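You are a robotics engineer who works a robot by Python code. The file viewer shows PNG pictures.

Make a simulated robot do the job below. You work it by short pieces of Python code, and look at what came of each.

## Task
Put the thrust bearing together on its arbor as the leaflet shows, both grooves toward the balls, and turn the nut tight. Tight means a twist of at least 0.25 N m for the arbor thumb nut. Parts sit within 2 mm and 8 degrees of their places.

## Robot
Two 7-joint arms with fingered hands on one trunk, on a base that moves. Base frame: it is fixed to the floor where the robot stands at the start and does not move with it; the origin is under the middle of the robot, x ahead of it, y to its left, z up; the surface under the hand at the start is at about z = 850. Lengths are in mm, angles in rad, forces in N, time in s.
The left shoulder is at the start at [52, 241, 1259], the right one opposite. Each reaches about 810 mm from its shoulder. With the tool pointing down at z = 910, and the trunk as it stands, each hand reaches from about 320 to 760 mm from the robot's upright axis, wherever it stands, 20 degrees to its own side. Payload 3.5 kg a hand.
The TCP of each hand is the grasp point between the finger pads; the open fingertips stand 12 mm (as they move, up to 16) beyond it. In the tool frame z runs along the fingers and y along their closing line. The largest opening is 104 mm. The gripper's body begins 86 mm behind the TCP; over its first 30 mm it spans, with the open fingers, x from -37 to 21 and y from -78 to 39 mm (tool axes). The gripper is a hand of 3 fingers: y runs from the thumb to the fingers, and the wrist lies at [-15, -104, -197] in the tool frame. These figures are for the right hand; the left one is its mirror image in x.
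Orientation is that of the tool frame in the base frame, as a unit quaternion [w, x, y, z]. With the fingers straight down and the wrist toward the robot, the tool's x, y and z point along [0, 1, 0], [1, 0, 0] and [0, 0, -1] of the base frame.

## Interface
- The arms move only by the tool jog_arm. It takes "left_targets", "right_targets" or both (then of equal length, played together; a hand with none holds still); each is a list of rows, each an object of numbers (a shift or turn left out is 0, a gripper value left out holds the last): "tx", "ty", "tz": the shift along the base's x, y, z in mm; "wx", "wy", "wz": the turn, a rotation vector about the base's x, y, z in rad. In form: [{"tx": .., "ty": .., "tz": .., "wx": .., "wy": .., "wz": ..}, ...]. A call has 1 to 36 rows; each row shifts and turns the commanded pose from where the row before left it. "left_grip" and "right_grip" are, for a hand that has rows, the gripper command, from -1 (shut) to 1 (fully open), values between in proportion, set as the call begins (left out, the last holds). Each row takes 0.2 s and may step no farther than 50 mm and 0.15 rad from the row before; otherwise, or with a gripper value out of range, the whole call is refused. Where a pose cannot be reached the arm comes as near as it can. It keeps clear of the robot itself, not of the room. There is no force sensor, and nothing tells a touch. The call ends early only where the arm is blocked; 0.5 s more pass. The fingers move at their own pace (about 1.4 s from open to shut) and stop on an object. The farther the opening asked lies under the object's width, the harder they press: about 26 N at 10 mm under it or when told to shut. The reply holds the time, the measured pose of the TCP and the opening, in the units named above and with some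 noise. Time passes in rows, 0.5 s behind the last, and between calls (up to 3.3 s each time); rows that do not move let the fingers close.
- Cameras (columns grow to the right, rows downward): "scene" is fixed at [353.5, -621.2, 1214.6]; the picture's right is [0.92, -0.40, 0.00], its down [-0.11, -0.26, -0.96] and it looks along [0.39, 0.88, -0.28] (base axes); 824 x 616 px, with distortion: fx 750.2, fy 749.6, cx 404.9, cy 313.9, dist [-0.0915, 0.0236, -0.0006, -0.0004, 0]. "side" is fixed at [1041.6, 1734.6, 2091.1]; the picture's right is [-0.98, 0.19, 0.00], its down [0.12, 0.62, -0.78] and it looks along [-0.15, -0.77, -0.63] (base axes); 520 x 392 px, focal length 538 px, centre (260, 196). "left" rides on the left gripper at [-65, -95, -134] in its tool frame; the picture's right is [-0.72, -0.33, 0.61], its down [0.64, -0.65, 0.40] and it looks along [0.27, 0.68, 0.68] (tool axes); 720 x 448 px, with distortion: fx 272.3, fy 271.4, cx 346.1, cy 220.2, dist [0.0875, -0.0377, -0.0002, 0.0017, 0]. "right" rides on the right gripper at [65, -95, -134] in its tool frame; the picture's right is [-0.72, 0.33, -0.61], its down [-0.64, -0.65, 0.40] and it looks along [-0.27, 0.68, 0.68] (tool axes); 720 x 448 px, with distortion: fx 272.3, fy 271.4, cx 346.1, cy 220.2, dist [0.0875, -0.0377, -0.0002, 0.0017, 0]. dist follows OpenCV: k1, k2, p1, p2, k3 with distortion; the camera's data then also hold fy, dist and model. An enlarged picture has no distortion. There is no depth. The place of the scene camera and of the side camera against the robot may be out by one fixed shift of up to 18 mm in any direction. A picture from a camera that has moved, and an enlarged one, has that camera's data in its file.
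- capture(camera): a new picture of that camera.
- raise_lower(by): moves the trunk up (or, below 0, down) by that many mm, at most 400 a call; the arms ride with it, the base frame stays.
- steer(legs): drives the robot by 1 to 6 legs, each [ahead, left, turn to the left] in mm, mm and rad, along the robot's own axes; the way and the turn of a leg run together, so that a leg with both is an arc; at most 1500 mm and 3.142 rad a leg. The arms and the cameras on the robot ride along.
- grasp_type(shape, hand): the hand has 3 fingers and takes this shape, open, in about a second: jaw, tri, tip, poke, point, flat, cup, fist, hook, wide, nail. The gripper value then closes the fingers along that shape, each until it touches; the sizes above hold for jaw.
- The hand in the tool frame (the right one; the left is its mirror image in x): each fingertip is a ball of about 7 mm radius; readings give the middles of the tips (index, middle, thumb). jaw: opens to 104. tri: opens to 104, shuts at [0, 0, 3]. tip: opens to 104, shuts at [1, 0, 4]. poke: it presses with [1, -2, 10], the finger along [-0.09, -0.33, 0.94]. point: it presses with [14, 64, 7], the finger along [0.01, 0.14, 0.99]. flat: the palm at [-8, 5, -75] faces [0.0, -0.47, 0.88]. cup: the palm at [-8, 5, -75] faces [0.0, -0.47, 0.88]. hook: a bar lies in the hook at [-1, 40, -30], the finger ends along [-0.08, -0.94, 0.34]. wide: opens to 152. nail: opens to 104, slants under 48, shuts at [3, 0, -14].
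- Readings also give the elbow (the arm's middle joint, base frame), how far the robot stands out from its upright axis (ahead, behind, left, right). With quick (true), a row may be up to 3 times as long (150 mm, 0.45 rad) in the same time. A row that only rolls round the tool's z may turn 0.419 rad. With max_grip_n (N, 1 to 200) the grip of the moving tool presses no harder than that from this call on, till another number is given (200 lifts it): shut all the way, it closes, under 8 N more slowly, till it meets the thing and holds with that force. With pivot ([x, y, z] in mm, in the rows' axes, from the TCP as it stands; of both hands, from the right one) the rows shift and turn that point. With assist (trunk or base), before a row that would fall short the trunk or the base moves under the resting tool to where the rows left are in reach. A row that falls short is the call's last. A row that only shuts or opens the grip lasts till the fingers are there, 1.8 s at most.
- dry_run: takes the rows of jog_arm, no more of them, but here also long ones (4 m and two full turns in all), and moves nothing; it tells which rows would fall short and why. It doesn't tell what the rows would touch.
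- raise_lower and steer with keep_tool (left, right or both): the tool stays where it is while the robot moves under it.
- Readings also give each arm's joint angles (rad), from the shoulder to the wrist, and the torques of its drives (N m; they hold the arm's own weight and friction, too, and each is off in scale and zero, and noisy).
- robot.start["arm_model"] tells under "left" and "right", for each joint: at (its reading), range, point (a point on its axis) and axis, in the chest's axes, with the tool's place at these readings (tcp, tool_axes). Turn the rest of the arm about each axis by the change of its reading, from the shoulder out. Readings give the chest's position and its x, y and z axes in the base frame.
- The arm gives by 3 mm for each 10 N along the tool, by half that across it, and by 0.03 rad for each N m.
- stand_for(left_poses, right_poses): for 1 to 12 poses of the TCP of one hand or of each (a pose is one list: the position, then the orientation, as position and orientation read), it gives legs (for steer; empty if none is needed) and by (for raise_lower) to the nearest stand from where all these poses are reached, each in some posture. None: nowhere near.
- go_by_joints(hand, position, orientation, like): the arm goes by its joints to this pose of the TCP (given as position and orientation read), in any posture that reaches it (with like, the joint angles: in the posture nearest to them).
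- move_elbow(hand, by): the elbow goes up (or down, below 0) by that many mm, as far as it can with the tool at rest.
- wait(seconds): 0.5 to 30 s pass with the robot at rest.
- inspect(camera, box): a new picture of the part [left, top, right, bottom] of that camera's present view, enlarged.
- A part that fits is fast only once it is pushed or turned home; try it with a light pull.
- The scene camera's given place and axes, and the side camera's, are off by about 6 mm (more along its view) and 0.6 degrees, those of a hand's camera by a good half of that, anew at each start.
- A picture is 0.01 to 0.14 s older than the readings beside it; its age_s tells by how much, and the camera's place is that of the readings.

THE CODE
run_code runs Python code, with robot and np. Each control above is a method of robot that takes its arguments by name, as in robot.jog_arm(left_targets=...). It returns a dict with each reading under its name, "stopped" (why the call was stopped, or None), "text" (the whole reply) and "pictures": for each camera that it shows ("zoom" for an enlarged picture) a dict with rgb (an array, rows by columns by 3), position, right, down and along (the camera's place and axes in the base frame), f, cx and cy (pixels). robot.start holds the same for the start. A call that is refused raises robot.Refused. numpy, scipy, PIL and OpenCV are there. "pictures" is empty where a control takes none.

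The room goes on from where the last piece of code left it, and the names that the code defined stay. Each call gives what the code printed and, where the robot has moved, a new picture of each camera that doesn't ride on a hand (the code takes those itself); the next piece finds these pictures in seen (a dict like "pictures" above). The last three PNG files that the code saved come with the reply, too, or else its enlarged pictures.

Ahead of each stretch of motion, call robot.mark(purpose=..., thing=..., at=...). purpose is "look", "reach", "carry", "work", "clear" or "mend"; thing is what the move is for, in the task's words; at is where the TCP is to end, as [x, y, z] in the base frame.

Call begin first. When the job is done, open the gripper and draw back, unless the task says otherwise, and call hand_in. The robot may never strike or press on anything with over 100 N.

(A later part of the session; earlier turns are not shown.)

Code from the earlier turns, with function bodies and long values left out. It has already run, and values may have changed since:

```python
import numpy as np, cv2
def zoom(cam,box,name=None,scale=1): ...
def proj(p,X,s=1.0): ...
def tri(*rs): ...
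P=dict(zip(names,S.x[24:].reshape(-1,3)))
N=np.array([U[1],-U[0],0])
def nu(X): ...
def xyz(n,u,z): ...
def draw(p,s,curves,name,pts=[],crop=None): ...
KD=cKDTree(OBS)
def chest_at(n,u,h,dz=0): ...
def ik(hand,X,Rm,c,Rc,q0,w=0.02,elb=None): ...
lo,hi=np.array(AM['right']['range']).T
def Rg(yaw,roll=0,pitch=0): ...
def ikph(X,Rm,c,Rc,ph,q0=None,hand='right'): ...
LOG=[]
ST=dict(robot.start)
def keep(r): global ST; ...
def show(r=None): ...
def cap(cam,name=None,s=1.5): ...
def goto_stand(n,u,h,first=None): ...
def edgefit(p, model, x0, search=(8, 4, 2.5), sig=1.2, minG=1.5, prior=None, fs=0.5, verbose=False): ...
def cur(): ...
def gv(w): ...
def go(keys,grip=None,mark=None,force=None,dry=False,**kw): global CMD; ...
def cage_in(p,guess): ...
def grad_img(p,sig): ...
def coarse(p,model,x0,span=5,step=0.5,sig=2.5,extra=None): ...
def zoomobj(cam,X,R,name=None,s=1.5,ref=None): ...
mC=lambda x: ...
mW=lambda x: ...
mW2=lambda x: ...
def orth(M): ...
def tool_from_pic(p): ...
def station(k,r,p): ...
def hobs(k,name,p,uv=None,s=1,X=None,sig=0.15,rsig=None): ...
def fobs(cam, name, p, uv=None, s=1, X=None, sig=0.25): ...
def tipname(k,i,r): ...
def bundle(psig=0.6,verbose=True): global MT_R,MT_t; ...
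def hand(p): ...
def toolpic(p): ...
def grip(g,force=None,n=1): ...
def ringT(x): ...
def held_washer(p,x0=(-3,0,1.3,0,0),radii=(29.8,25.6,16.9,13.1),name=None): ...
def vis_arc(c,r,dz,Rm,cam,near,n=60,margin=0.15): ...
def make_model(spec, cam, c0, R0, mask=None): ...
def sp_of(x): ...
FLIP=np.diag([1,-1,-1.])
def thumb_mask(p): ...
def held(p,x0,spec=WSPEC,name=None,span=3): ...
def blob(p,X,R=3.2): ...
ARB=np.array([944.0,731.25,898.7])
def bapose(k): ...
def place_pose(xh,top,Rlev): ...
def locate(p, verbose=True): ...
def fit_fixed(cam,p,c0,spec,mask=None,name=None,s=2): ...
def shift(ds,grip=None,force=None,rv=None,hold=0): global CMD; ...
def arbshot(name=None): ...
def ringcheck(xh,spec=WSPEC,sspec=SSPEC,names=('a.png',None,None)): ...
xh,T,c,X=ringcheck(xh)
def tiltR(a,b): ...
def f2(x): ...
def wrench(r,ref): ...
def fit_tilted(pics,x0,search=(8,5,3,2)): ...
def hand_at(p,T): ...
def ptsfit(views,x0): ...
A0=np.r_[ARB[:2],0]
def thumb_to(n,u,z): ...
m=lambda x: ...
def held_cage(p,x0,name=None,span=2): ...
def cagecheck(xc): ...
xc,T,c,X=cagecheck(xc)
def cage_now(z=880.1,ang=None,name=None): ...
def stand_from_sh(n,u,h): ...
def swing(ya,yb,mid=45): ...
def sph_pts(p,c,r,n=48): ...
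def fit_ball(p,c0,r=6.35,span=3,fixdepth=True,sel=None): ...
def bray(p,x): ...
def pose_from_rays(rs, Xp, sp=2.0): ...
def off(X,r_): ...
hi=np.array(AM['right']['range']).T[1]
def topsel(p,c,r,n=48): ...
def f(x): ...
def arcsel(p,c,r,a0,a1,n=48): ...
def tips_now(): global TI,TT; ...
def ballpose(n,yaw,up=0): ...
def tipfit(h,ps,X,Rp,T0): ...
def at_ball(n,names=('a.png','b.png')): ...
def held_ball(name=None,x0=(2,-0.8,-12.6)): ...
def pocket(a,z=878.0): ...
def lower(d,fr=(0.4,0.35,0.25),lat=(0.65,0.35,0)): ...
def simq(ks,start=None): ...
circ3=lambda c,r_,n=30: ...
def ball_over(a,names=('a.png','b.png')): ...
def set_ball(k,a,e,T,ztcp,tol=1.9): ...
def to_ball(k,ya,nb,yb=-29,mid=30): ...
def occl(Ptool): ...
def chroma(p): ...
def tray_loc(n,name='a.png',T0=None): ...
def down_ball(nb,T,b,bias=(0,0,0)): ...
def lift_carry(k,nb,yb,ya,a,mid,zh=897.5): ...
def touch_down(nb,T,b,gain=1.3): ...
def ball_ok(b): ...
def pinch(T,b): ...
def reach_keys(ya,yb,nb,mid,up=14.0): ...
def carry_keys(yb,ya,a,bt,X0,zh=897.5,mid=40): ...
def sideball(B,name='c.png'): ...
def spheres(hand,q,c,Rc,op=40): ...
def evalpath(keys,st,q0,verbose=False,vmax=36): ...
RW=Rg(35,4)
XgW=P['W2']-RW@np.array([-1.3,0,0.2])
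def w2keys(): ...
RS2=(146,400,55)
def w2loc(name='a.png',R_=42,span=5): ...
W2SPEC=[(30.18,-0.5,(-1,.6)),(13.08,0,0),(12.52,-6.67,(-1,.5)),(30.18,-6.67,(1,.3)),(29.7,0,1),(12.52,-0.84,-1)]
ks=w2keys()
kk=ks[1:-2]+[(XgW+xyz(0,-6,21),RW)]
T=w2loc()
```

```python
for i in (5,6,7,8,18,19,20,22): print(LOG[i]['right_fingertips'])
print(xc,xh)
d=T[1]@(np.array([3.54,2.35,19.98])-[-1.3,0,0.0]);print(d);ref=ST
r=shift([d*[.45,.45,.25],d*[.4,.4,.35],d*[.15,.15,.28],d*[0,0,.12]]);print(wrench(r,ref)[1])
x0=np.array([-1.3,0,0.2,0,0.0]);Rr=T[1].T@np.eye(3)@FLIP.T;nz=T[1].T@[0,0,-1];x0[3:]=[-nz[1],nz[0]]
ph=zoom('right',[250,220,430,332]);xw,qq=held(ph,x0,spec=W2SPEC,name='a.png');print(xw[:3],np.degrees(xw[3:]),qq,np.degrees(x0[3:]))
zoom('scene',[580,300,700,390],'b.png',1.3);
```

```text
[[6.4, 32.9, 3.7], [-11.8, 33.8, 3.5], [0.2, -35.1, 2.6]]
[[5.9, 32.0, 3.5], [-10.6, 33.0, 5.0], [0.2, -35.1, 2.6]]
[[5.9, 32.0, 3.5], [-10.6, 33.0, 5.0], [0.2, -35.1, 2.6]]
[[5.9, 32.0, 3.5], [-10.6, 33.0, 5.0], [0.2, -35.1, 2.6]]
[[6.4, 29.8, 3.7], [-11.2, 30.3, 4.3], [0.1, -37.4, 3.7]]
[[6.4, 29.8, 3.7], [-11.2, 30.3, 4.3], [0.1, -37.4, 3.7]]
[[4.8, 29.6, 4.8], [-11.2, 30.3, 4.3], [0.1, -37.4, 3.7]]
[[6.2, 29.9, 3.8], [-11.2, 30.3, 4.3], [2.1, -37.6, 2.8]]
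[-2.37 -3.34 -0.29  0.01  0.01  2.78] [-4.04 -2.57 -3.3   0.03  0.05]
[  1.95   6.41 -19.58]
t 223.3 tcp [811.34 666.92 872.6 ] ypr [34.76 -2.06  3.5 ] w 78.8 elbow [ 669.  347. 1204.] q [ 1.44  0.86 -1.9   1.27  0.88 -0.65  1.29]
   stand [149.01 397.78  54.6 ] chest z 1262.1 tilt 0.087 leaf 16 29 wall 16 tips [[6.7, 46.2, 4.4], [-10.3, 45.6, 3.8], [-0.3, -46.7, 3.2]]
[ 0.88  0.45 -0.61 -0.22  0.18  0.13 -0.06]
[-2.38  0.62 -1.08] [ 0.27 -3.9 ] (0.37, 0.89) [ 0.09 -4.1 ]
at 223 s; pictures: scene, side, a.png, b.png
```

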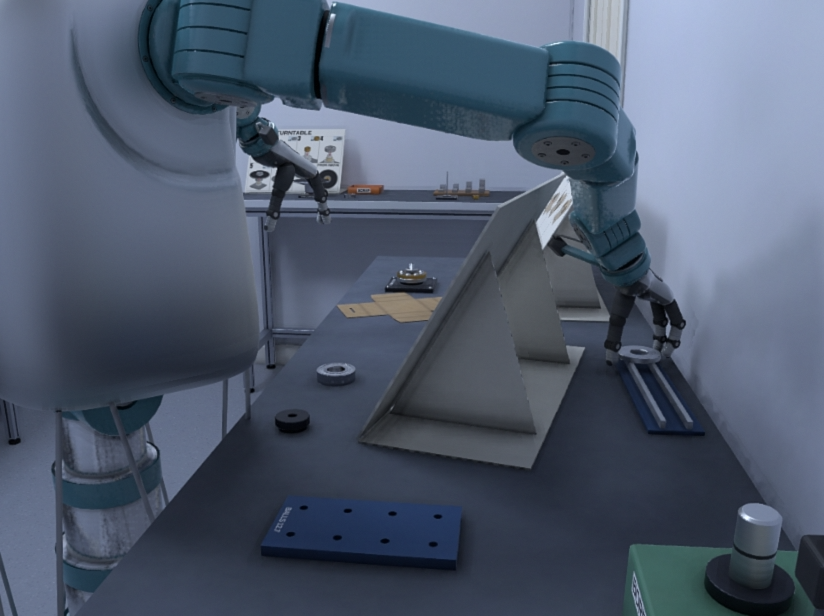

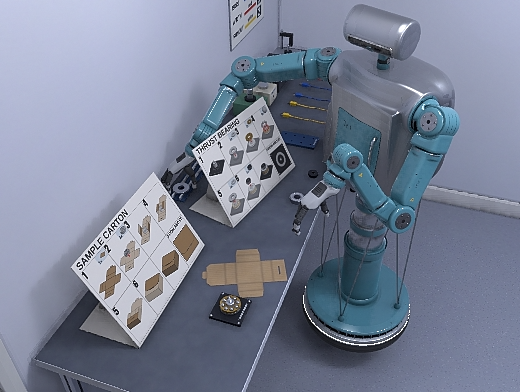

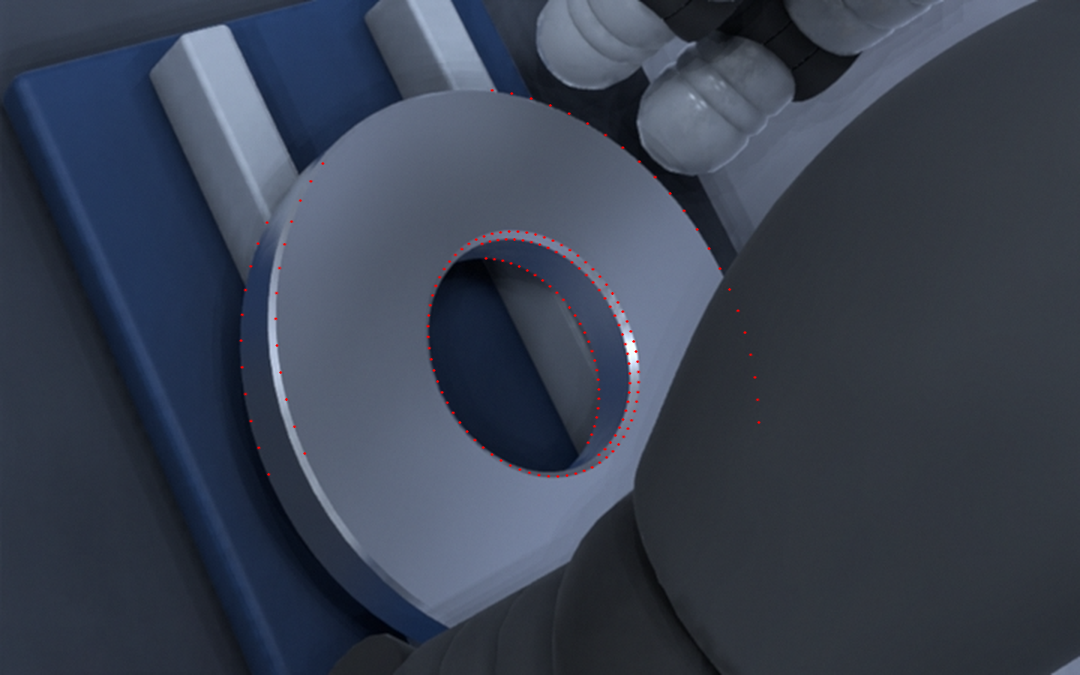

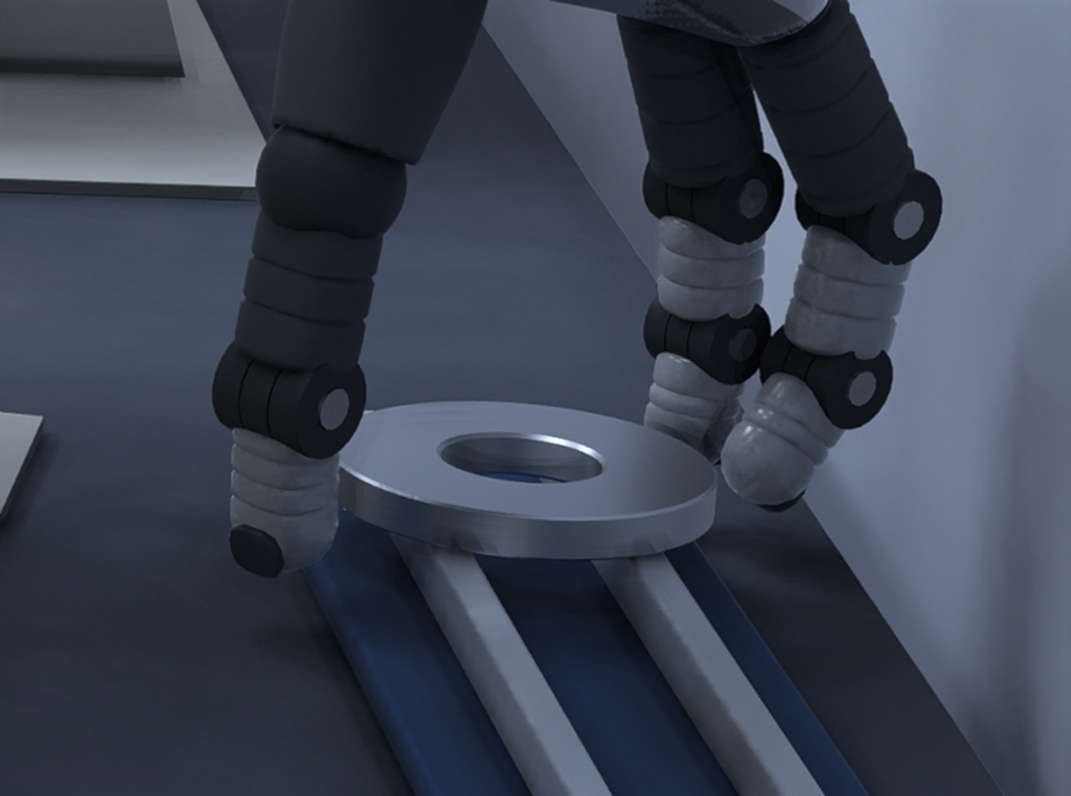

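```python
d=T[1]@((xw[:3]-[-1.3,-0.5,0.2])*[1.3,1,1.3]);print(d)
r=shift([d])
ph=zoom('right',[250,220,430,332]);xw,qq=held(ph,xw,spec=W2SPEC,name='a.png',span=2);print(xw[:3],np.degrees(xw[3:]),qq)
if abs(xw[0]+1.3)<0.9 and abs(xw[2]-0.2)<0.9:
    r=grip(-1,7.9,n=5)
    ph=zoom('right',[250,220,430,332]);xw,qq=held(ph,xw,spec=W2SPEC,name='a.png',span=3);print(xw[:3],np.degrees(xw[3:]),qq)
zoom('scene',[580,300,700,390],'b.png',1.3);
```

```text
[ 1.22 -1.44  1.56]
t 224.2 tcp [813.52 667.76 875.6 ] ypr [34.76 -2.06  3.5 ] w 78.8 elbow [ 669.  348. 1205.] q [ 1.45  0.86 -1.9   1.27  0.89 -0.65  1.27]
   stand [149.01 397.78  54.6 ] chest z 1262.1 tilt 0.087 leaf 18 29 wall 13 tips [[6.7, 46.2, 4.4], [-10.3, 45.6, 3.8], [-0.3, -46.7, 3.2]]
[-0.98 -0.86  1.48] [-3.2  -0.76] (0.44, 0.52)
at 224 s; pictures: scene, side, a.png, b.png
```

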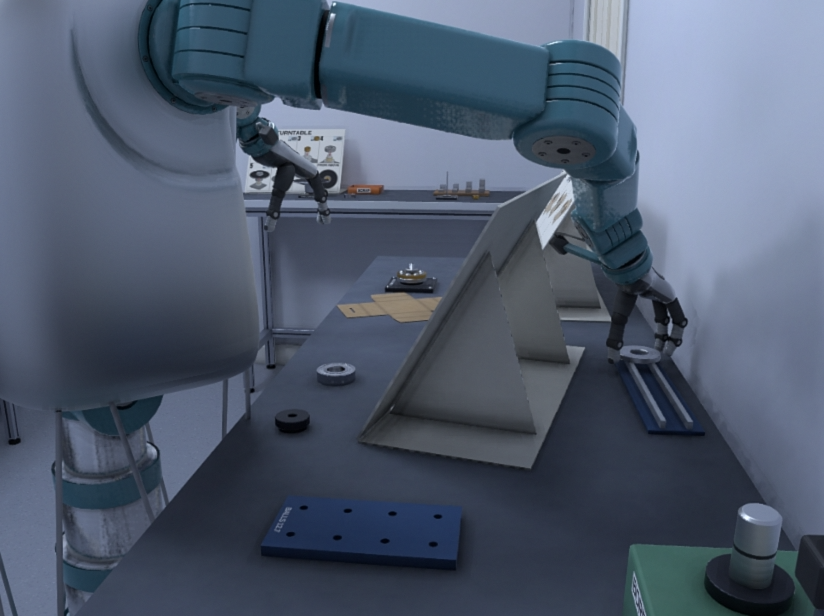

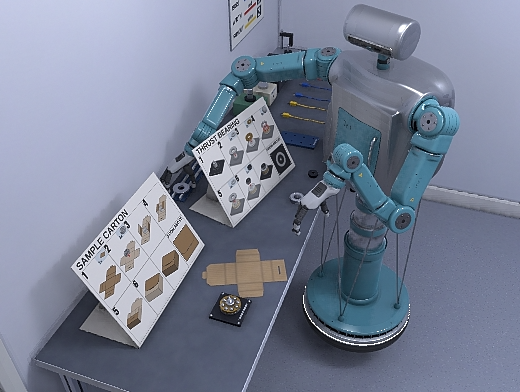

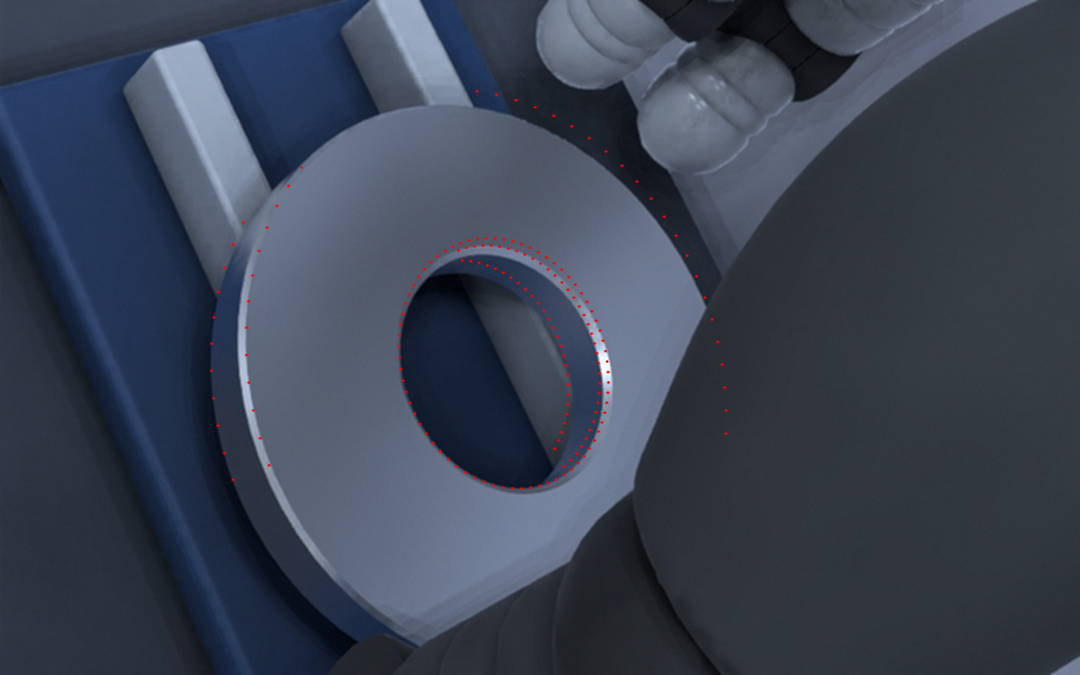

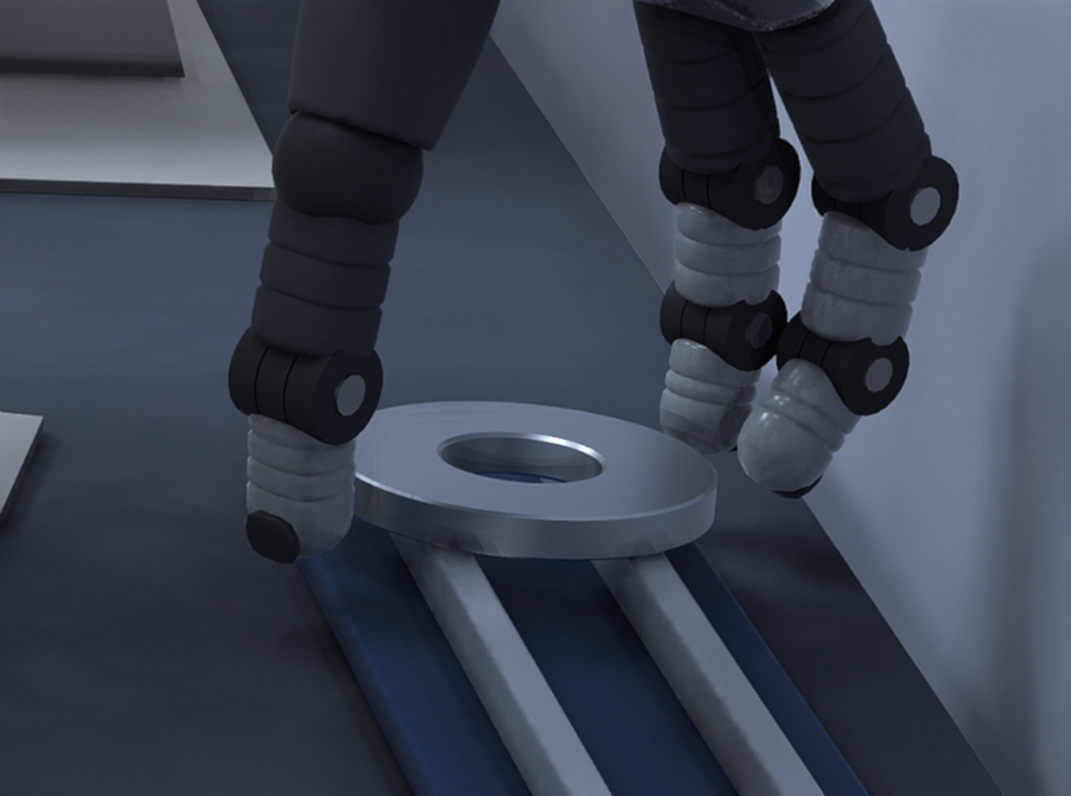

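```python
ph=zoom('right',[250,220,430,332])
for g in ([-1.2,-1.5,1.2],[-1.0,-2,0.8]):
    x_,qq=held(ph,np.r_[g,x0[3:]],spec=W2SPEC,name='a.png',span=3);print(x_[:3],np.degrees(x_[3:]),qq)
```

```text
[-1.38 -1.36  1.36] [ 0.34 -3.9 ] (0.38, 0.9)
[-1.41 -1.32  1.42] [ 0.32 -3.92] (0.36, 0.89)
at 224 s; pictures: a.png
```

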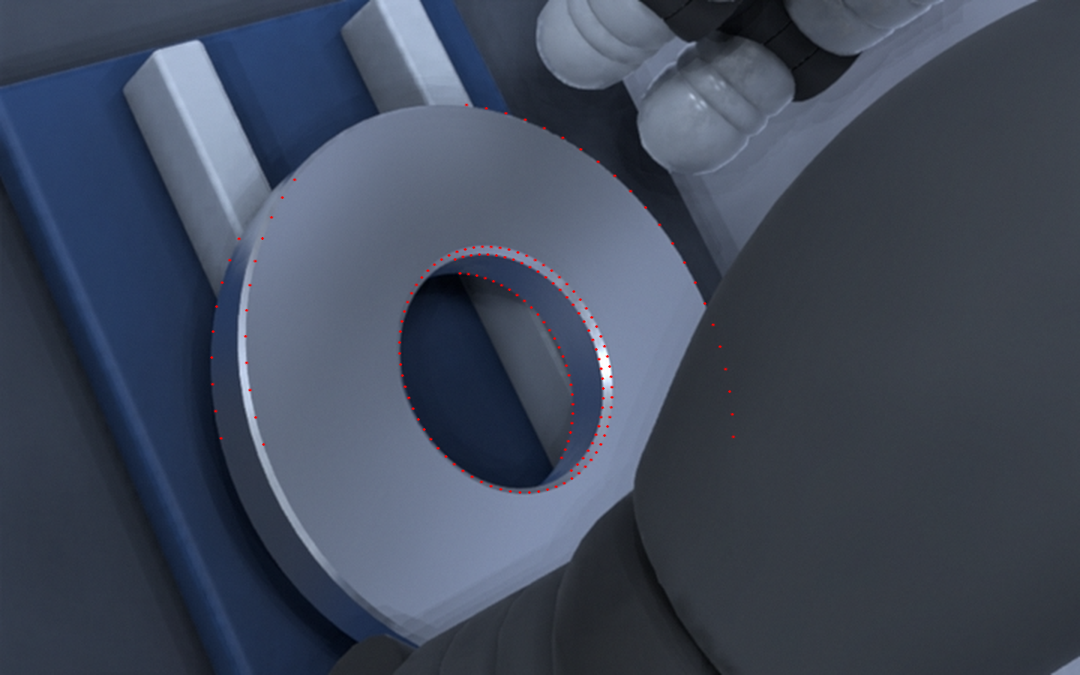

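```python
r=shift([[0,0,-1.0]],grip=-1,force=7.9,hold=6)
ph=zoom('right',[250,220,430,332]);xw,qq=held(ph,np.r_[-1.5,-2.5,0.5,x0[3:]],spec=W2SPEC,name='a.png',span=3);print(xw[:3],np.degrees(xw[3:]),qq)
zoom('scene',[580,300,700,390],'b.png',1.3);
```

```text
t 226.0 tcp [811.84 668.04 871.9 ] ypr [34.76 -2.06  3.5 ] w 53.7 elbow [ 672.  351. 1204.] q [ 1.44  0.85 -1.9   1.26  0.89 -0.64  1.28]
   stand [149.01 397.78  54.6 ] chest z 1262.1 tilt 0.087 leaf 17 29 wall 13 tips [[5.7, 32.8, 4.0], [-10.5, 32.9, 3.6], [-0.5, -35.5, 3.0]]
[-1.14 -1.17 -1.05] [ 0.1  -3.59] (0.37, 0.87)
at 226 s; pictures: scene, side, a.png, b.png
```

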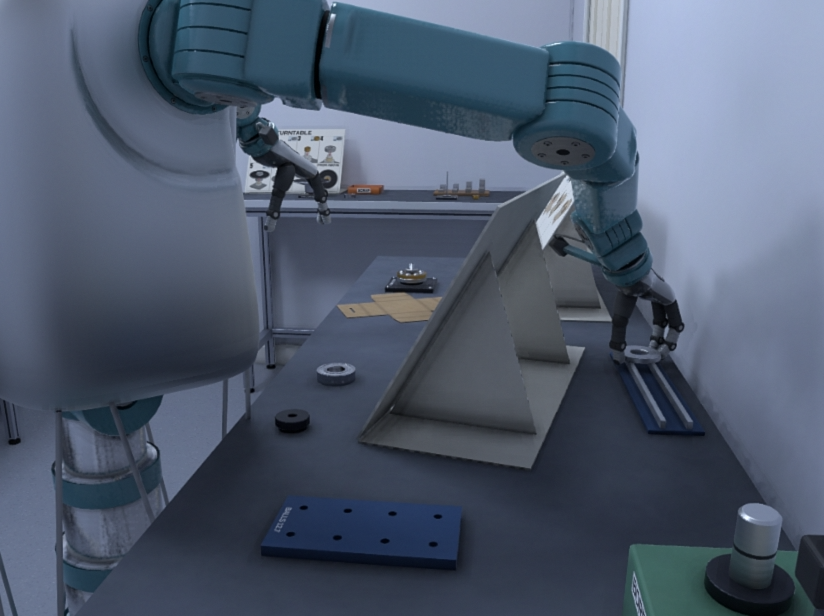

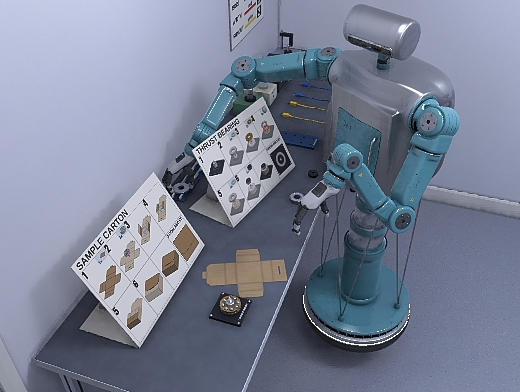

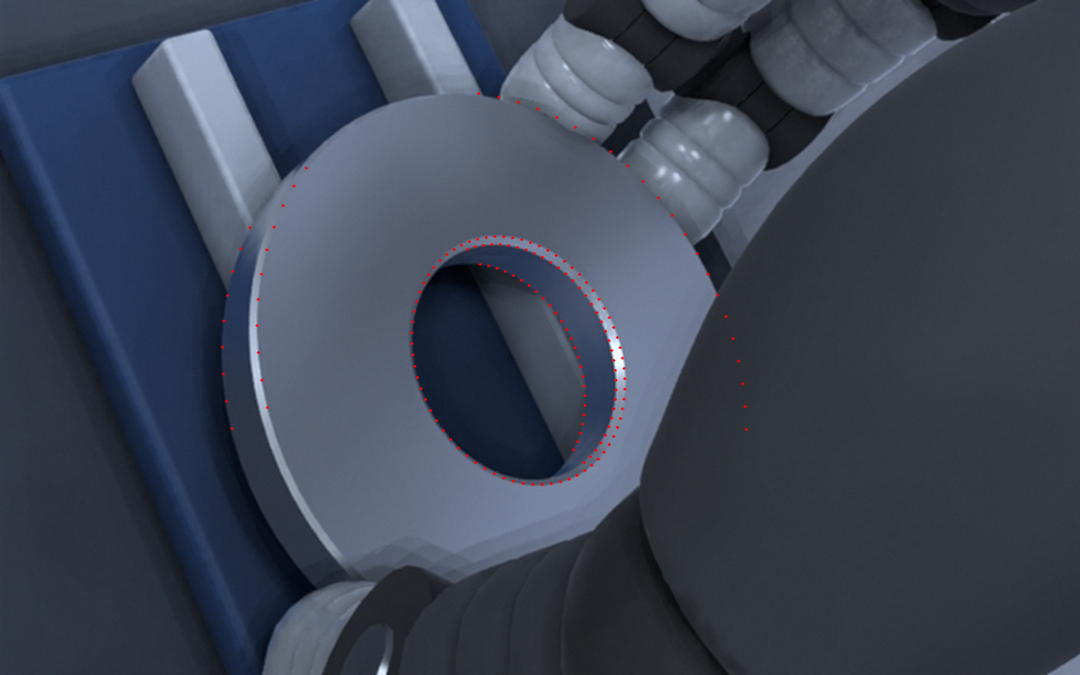

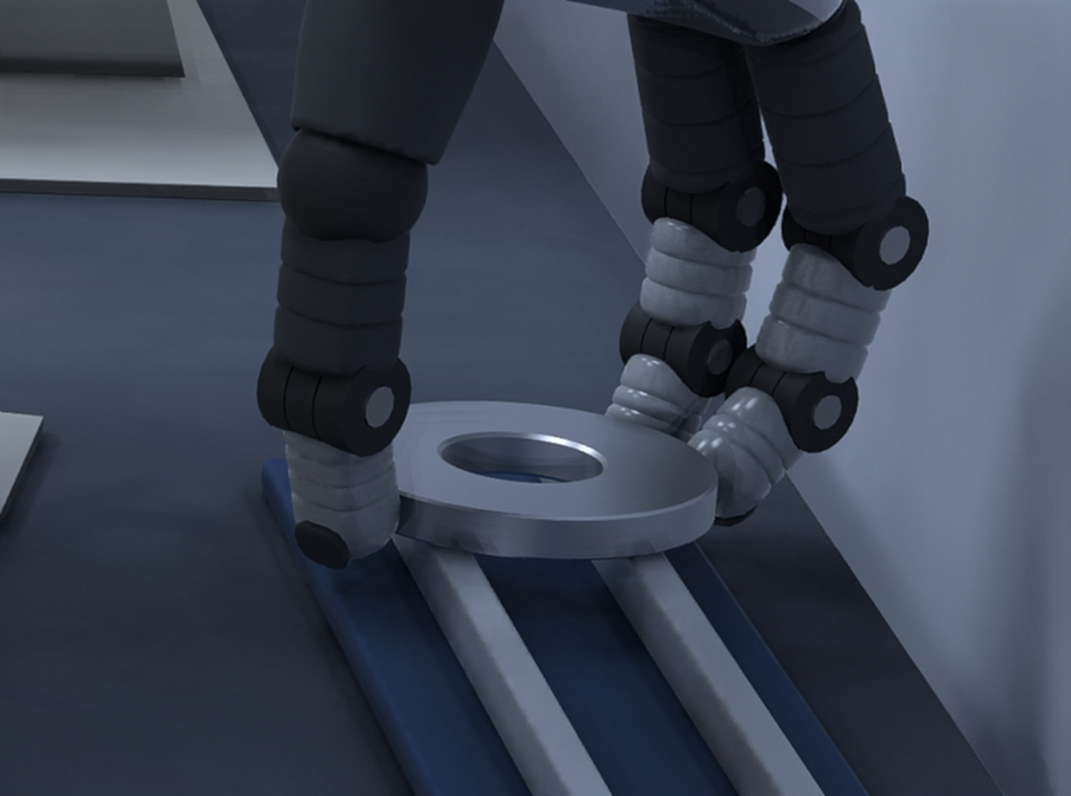

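```python
def sweep(st,q0,y0=50,dz=0,z=902,step=8):
    c,Rc=chest_at(st[0],st[1],np.radians(st[2]),dz);X=np.r_[ARB[:2],z];out={}
    q,e=ik('right',X,Rg(y0),c,Rc,q0,w=0.5)
    if e>1: return None
    qm=q
    for sg in (1,-1):
        q=qm;y=y0
        while abs(y-y0)<300:
            q2,e=ik('right',X,Rg(y+sg*step),c,Rc,q,w=0.5);S,r_=spheres('right',q2,c,Rc,30);L=(S[12:]-c)@Rc
            body=np.linalg.norm(np.maximum(np.abs(L-[-10,0,-120])-[90,130,150],0),axis=1)-50-r_[12:]
            a=KD.query(S)[0]-r_
            if e>1 or np.abs(q2-q).max()>0.33 or a.min()<20 or body.min()<15 or np.minimum(q2-lo,hi-q2).min()<0.06: why=('ik' if e>1 else 'jump' if np.abs(q2-q).max()>0.33 else 'leaf' if a.min()<20 else 'body' if body.min()<15 else 'lim%d'%(np.minimum(q2-lo,hi-q2).argmin()+1));break
            q=q2;y+=sg*step
        else: why='far'
        out[sg]=(y,why,q.round(2))
    return out,qm
for st in [(-65,730,50),(0,800,50),(40,850,50),(0,900,50),(60,930,50),(40,1000,30),(60,1100,20),(60,800,70),(100,850,70),(60,1200,0)]:
  c,Rc=chest_at(st[0],st[1],np.radians(st[2]))
  for ph in (50,75,100):
    q0,e,d=ikph(np.r_[ARB[:2],902],Rg(50),c,Rc,ph,q0=np.array([1.2,0.6,-1.4,1.5,0.7,-1.0,1.0]));o=sweep(st,q0)
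    if o: print(st,ph,round(d),'range',o[0][1][0]-o[0][-1][0],o[0][1][:2],o[0][-1][:2],'q',o[1].round(2))
```

```text
(-65, 730, 50) 50 493 range 144 (122, 'jump') (-22, 'ik') q [ 0.94  0.33 -0.9   1.33  0.4  -1.22  0.75]
(-65, 730, 50) 75 493 range 144 (122, 'jump') (-22, 'ik') q [ 1.19  0.45 -1.35  1.33  0.62 -1.08  1.01]
(-65, 730, 50) 100 493 range 104 (82, 'jump') (-22, 'ik') q [ 1.48  0.44 -1.83  1.33  0.83 -0.9   1.26]
(0, 800, 50) 50 407 range 184 (186, 'ik') (2, 'lim6') q [ 0.75  0.48 -0.9   1.8   0.3  -1.42  0.91]
(0, 800, 50) 75 407 range 192 (186, 'ik') (-6, 'lim6') q [ 1.09  0.62 -1.37  1.8   0.49 -1.29  1.24]
(0, 800, 50) 100 407 range 128 (90, 'jump') (-38, 'lim6') q [ 1.49  0.6  -1.89  1.8   0.63 -1.1   1.56]
(40, 850, 50) 50 350 range 208 (226, 'lim6') (18, 'lim6') q [ 0.62  0.56 -0.92  2.05  0.24 -1.53  1.  ]
(40, 850, 50) 75 350 range 256 (266, 'lim7') (10, 'lim6') q [ 1.03  0.7  -1.41  2.05  0.41 -1.41  1.37]
(40, 850, 50) 100 350 range 120 (106, 'jump') (-14, 'lim6') q [ 1.49  0.66 -1.95  2.05  0.52 -1.23  1.72]
(0, 900, 50) 50 329 range 200 (210, 'lim6') (10, 'lim6') q [ 0.43  0.68 -0.68  2.14  0.28 -1.46  0.86]
(0, 900, 50) 75 329 range 248 (258, 'lim6') (10, 'lim6') q [ 0.85  0.9  -1.22  2.14  0.4  -1.33  1.23]
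(0, 900, 50) 100 329 range 112 (98, 'jump') (-14, 'lim6') q [ 1.45  0.9  -1.93  2.14  0.47 -1.16  1.61]
(60, 930, 50) 50 281 range 200 (226, 'lim6') (26, 'lim6') q [ 0.37  0.71 -0.81  2.34  0.16 -1.57  1.01]
(60, 930, 50) 75 281 range 272 (298, 'lim7') (26, 'lim6') q [ 0.86  0.89 -1.37  2.34  0.28 -1.48  1.41]
(60, 930, 50) 100 281 range 104 (106, 'lim3') (2, 'lim6') q [ 1.46  0.84 -2.03  2.34  0.36 -1.34  1.81]
(40, 1000, 30) 50 313 range 200 (210, 'lim6') (10, 'lim6') q [ 0.55  0.61 -0.95  2.21  0.31 -1.43  0.78]
(40, 1000, 30) 75 313 range 264 (274, 'lim7') (10, 'lim6') q [ 1.    0.75 -1.46  2.21  0.4  -1.29  1.16]
(40, 1000, 30) 100 313 range 104 (98, 'jump') (-6, 'lim6') q [ 1.49  0.69 -2.01  2.21  0.43 -1.13  1.56]
(60, 1100, 20) 50 280 range 200 (202, 'lim6') (2, 'lim6') q [ 0.38  0.7  -0.83  2.34  0.37 -1.35  0.58]
(60, 1100, 20) 75 280 range 272 (274, 'lim7') (2, 'lim6') q [ 0.87  0.88 -1.39  2.34  0.4  -1.2   0.98]
(60, 1100, 20) 100 280 range 96 (90, 'lim3') (-6, 'lim6') q [ 1.46  0.82 -2.04  2.34  0.35 -1.04  1.41]
(60, 800, 70) 50 311 range 200 (226, 'lim6') (26, 'lim6') q [ 0.33  0.71 -0.61  2.22  0.16 -1.64  1.12]
(60, 800, 70) 75 311 range 240 (266, 'lim6') (26, 'lim6') q [ 0.77  0.95 -1.16  2.22  0.33 -1.54  1.51]
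(60, 800, 70) 100 311 range 120 (114, 'jump') (-6, 'lim6') q [ 1.43  0.97 -1.93  2.22  0.46 -1.38  1.89]
(100, 850, 70) 50 262 range 200 (242, 'lim6') (42, 'lim6') q [ 0.24  0.75 -0.71  2.41  0.05 -1.73  1.24]
(100, 850, 70) 75 262 range 280 (314, 'lim7') (34, 'lim6') q [ 0.74  0.97 -1.29  2.41  0.23 -1.67  1.66]
(100, 850, 70) 100 262 range 96 (114, 'lim3') (18, 'lim6') q [ 1.42  0.93 -2.04  2.41  0.37 -1.55  2.06]
(60, 1200, 0) 50 319 range 200 (178, 'lim6') (-22, 'lim6') q [ 0.5   0.64 -0.83  2.18  0.66 -1.25  0.18]
(60, 1200, 0) 75 319 range 264 (250, 'lim7') (-14, 'lim6') q [ 0.94  0.82 -1.36  2.18  0.68 -1.    0.53]
(60, 1200, 0) 100 319 range 96 (74, 'jump') (-22, 'lim6') q [ 1.48  0.78 -1.98  2.18  0.59 -0.76  0.95]
at 226 s; pictures: none, as the robot has not moved
```

```python
robot.mark(purpose='carry',thing='upper grooved washer',at=[float(v) for v in np.r_[ARB[:2],890]])
r=shift([xyz(0,0,4),xyz(0.5,-2,8),xyz(1,-5,9)])
ph=zoom('right',[250,220,430,332]);xw,qq=held(ph,xw,spec=W2SPEC,name='a.png',span=2);print(xw[:3],np.degrees(xw[3:]),qq)
zoom('scene',[580,290,700,380],'b.png',1.3)
ks=w2keys();kk=[ks[4],ks[3],ks[2],ks[1],(xyz(790,605,1170),Rg(57,3.6))]
go(kk,dry=True,vmax=34)
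print(nu(ST['left_position']),ST['left_joint angles'])
```

```text
t 227.1 tcp [811.25 660.24 894.3 ] ypr [34.76 -2.06  3.5 ] w 53.1 elbow [ 676.  336. 1220.] q [ 1.52  0.91 -1.94  1.35  0.91 -0.68  1.28]
   stand [149.01 397.78  54.6 ] chest z 1261.1 tilt 0.088 leaf 17 30 wall 12 tips [[5.7, 32.8, 4.0], [-10.6, 31.6, 3.9], [-0.5, -35.5, 3.0]]
[-1.11 -1.39 -1.06] [-0.07 -2.75] (0.32, 0.89)
model: ik err 0.0 leaf [(16, 30), (22, 30), (29, 30), (33, 30), (36, 29), (51, 29), (71, 27), (99, 27), (110, 26), (111, 26), (115, 26), (119, 26)] wall 12 end q [ 2.08  1.21 -1.77  1.61  1.54 -1.14  0.41] elbow [ 671.  242. 1308.]
11 every row is in reach
right fingertips at the last pose, as now bent (base frame): [[1017.0, 135.0, 1167.0], [1024.0, 120.0, 1166.0], [958.0, 99.0, 1168.0]]
[ 275.4   851.35 1019.3 ] [0.492, 0.103, -0.307, 2.269, 0.026, -2.007, 0.333]
at 227 s; pictures: scene, side, a.png, b.png
```

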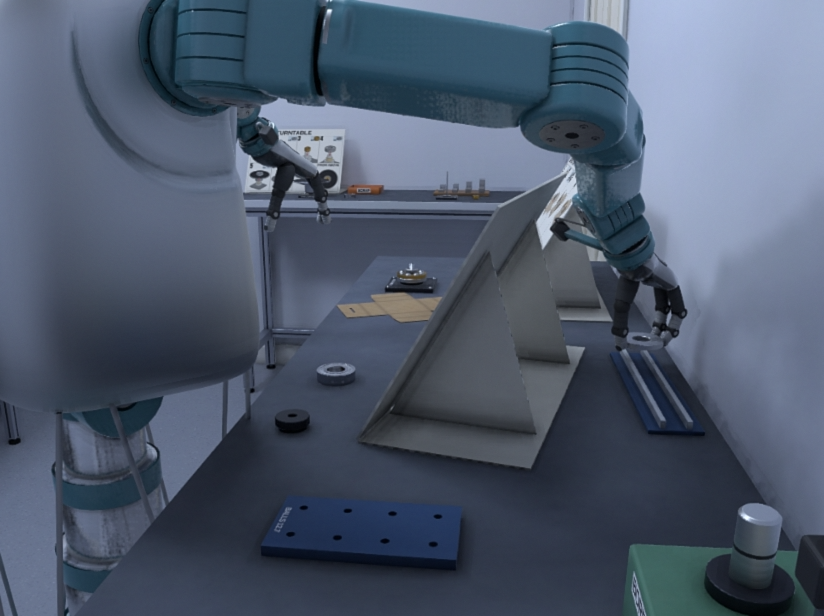

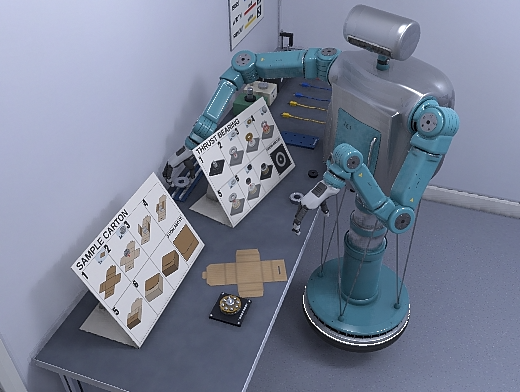

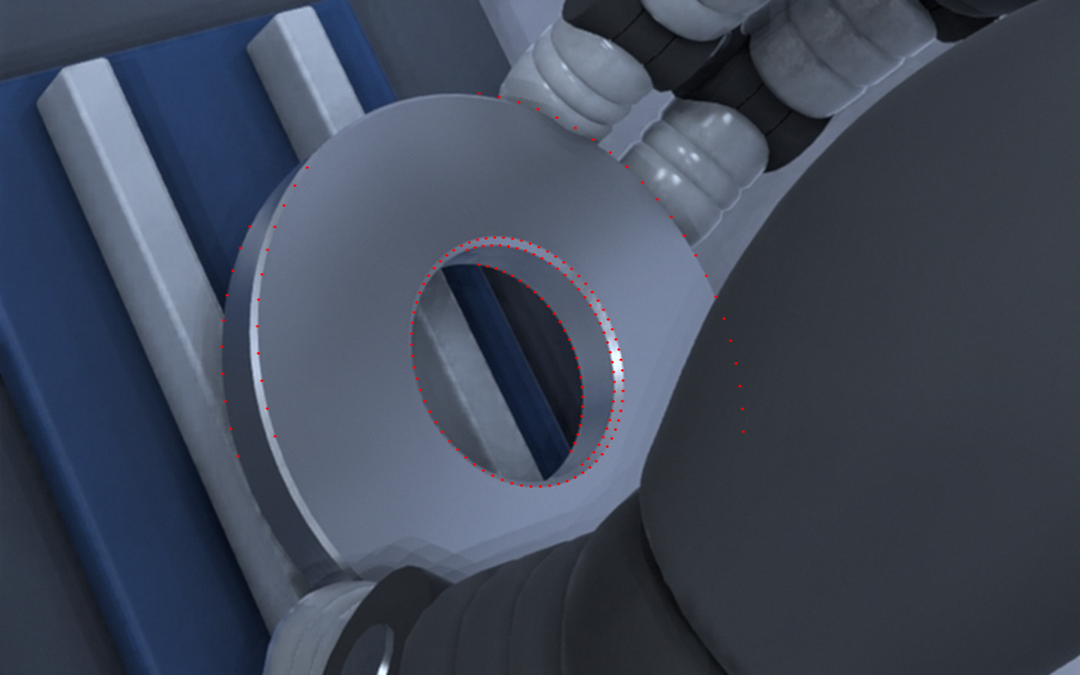

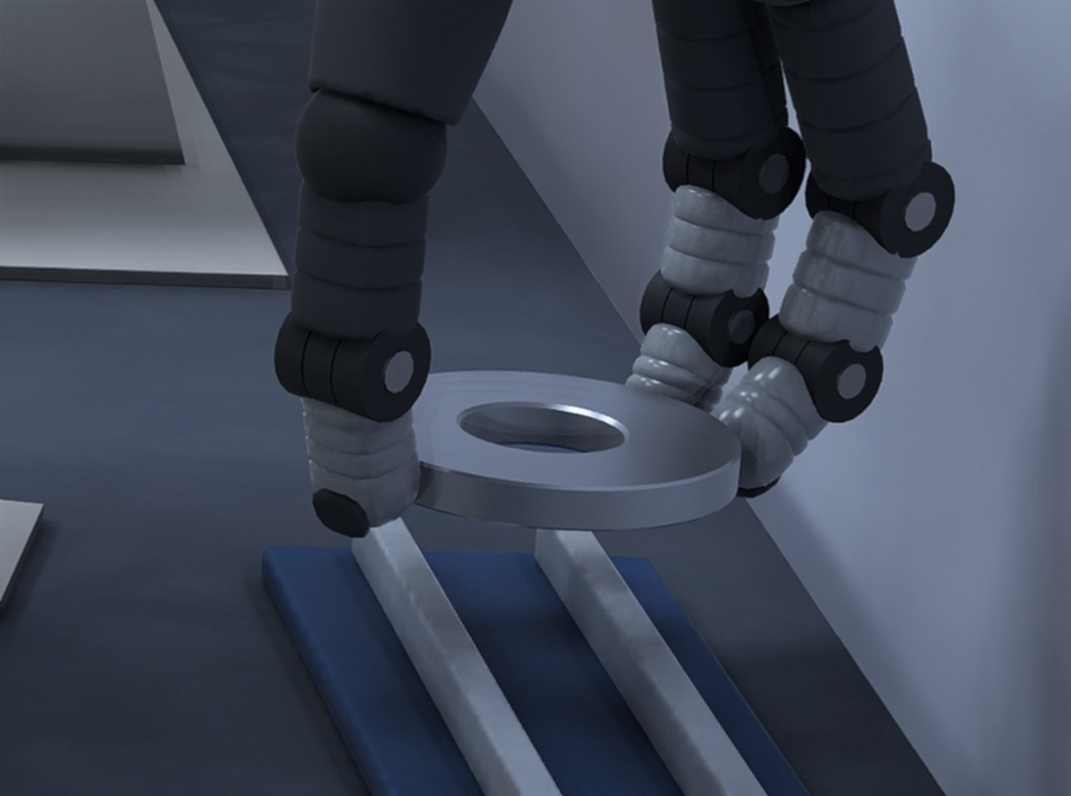

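```python
kk=[ks[4],ks[3],ks[2],ks[1],(xyz(790,605,1170),Rg(57,2.5))]
r=go(kk,vmax=34)
ph=zoom('right',[250,220,430,332]);xw,qq=held(ph,xw,spec=W2SPEC,name='a.png',span=1.5);print(xw[:3],np.degrees(xw[3:]),qq)
AS=(40,850,50)
if qq[1]>0.55 and abs(xw[4])<0.1 and abs(xw[2]+1)<1.3:
    r=goto_stand(*AS);show()
    ph=zoom('right',[250,220,430,332]);xw,qq=held(ph,xw,spec=W2SPEC,name='a.png',span=1.5);print(xw[:3],np.degrees(xw[3:]),qq)
    cap('right','b.png')
```

```text
t 229.7 tcp [ 791.69  604.14 1170.8 ] ypr [57.14 -1.45  2.32] w 53.1 elbow [ 671.  240. 1315.] q [ 2.08  1.21 -1.78  1.62  1.53 -1.13  0.4 ]
   stand [149.01 397.78  54.6 ] chest z 1264.2 tilt 0.085 leaf 119 26 wall 46 tips [[5.7, 32.8, 4.0], [-10.6, 31.6, 3.9], [-0.5, -35.5, 3.0]]
[-1.36 -1.01 -0.42] [-0.05 -3.42] (0.4, 0.86)
[[291.21 362.89  -0.08]]
t 232.8 tcp [ 696.7  1001.46 1170.3 ] ypr [52.34 -1.47  2.27] w 53.3 elbow [ 548.  649. 1312.] q [ 2.08  1.21 -1.78  1.62  1.53 -1.13  0.4 ]
   stand [ 43.39 844.64  50.07] chest z 1265.0 tilt 0.086 leaf 72 24 wall 136 tips [[5.5, 33.3, 4.0], [-10.6, 31.6, 3.9], [-0.8, -36.0, 3.4]]
[-1.96 -1.34 -0.63] [-0.07 -1.31] (0.4, 0.89)
at 233 s; pictures: scene, side, a.png, b.png
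```

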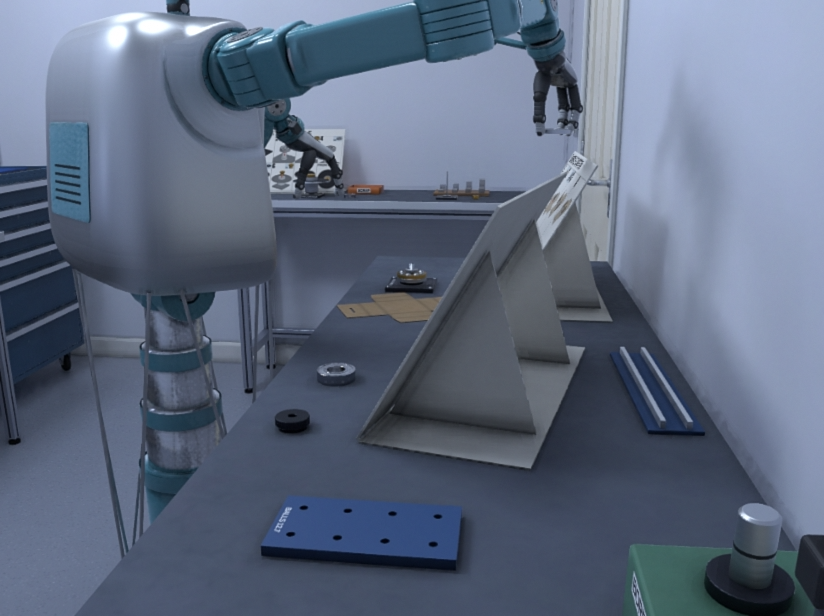

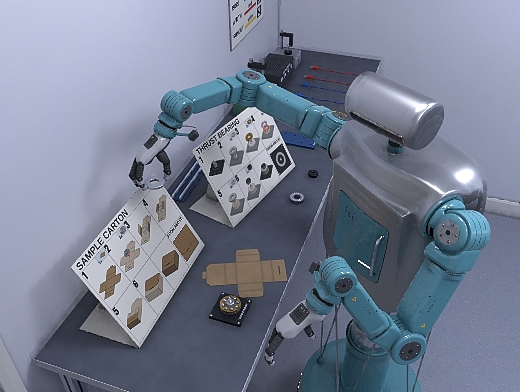

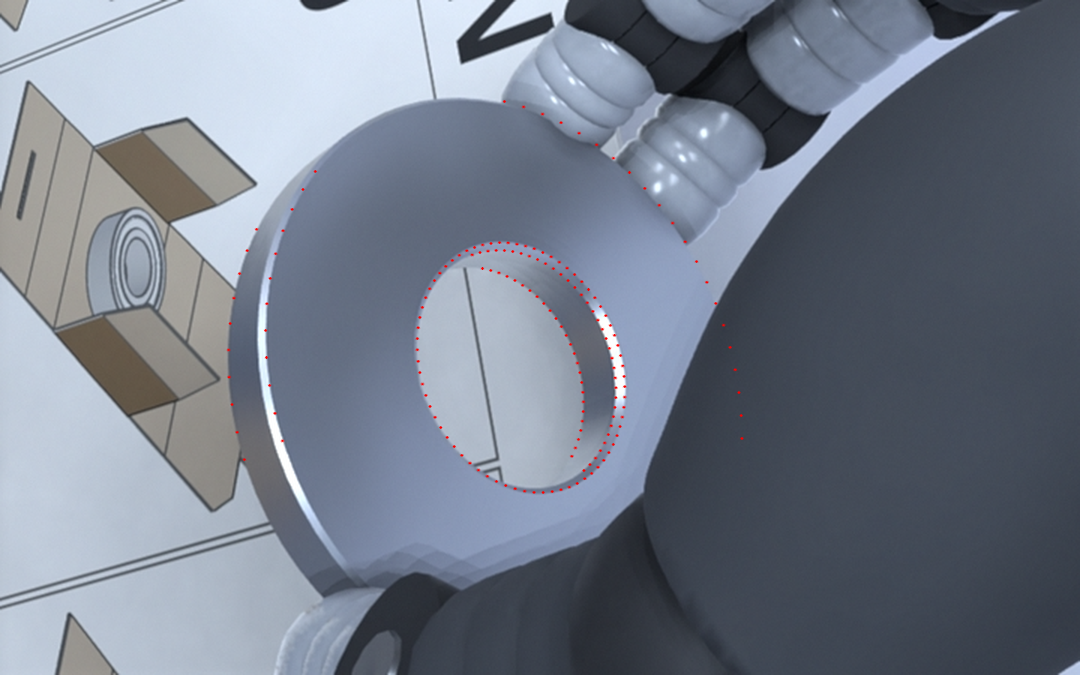

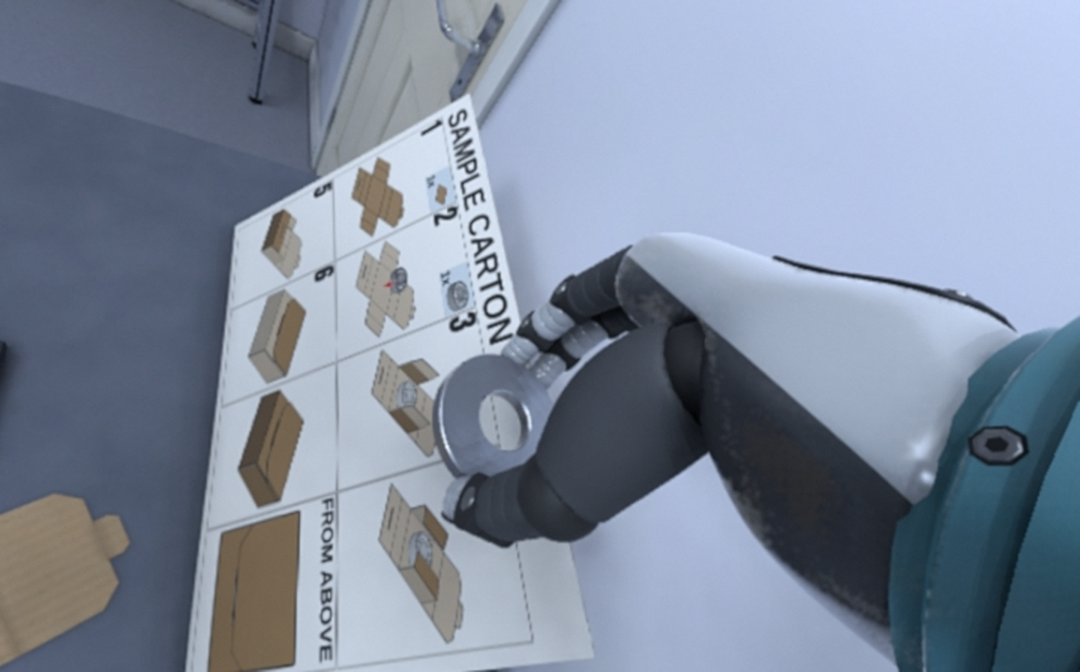

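```python
tgt=place_pose(xw,np.r_[ARB[:2],906.5],Rg(52))
kk=[(xyz(560,1070,1090),tgt[1]),(tgt[0]+[0,0,55],tgt[1]),tgt]
go(kk,dry=True,vmax=40)
go(kk,vmax=40,ease=(0.45,0.2))
S2=[(30.18,-0.5,(-1,0.3)),(13.08,0,0),(30.18,-6.67,(1,0.3)),(30.18,-0.5,(1,0.3))]
def ringcheck2(xh):
    pa=arbshot();ph=zoom('right',[250,220,430,332]);x,qq=held(ph,xh,spec=W2SPEC,span=1.5,name='a.png')
    T=locate(pa);c=T[0]+T[1]@x[:3];print('held',x[:3],np.degrees(x[3:]),qq,'ring (hand)',c-A0,'tilt',np.degrees((T[1]@ringT(x)@FLIP)[:2,2]))
    sc=zoom('scene',[359,226,463,304]);sd=zoom('side',[200,273,260,323])
    ra,q1_=fit_fixed('side',sd,c,W2SPEC,mask=lambda X:((X-c)@N<18),name='c.png');rb,q2_=fit_fixed('scene',sc,c,S2,mask=lambda X:((X-c)@N>-18),name='b.png',s=1.3)
    X,e=tri(ra,rb);print('ring (fixed)',X-A0,e,q1_,q2_);return x,T,c,X
xw,T,c,X=ringcheck2(xw)
```

```text
model: ik err 0.0 leaf [(74, 24), (76, 24), (84, 24), (100, 24), (116, 24), (131, 24), (145, 24), (161, 24), (170, 18), (165, 18), (160, 18), (152, 18), (146, 18), (144, 18)] wall 138 end q [ 1.52  0.66 -1.98  2.04  0.53 -1.17  1.72] elbow [ 546.  818. 1216.]
13 every row is in reach
right fingertips at the last pose, as now bent (base frame): [[972.0, 749.0, 901.0], [978.0, 733.0, 901.0], [911.0, 718.0, 902.0]]
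t 236.4 tcp [ 437.   1112.44  906.8 ] ypr [52.36 -0.49  1.41] w 53.0 elbow [ 544.  815. 1220.] q [ 1.53  0.66 -2.    2.04  0.54 -1.15  1.72]
   stand [ 43.32 844.95  50.07] chest z 1265.3 tilt 0.085 leaf 146 18 wall 283 tips [[6.5, 33.1, 3.2], [-10.6, 31.6, 3.9], [0.0, -35.6, 3.2]]
screws 2 corr [ 1.18 -0.64 -0.83] [-0. -0.  0.] res 0.07
held [-1.51 -1.39 -0.2 ] [-0.15 -1.43] (0.34, 0.87) ring (hand) [  1.2   -2.7  906.44] tilt [ 0.14 -0.03]
ring (fixed) [  1.53  -2.44 906.73] [0.16, 0.16] (0.39, 0.68) (0.43, 0.74)
at 236 s; pictures: scene, side, a.png, c.png, b.png
```

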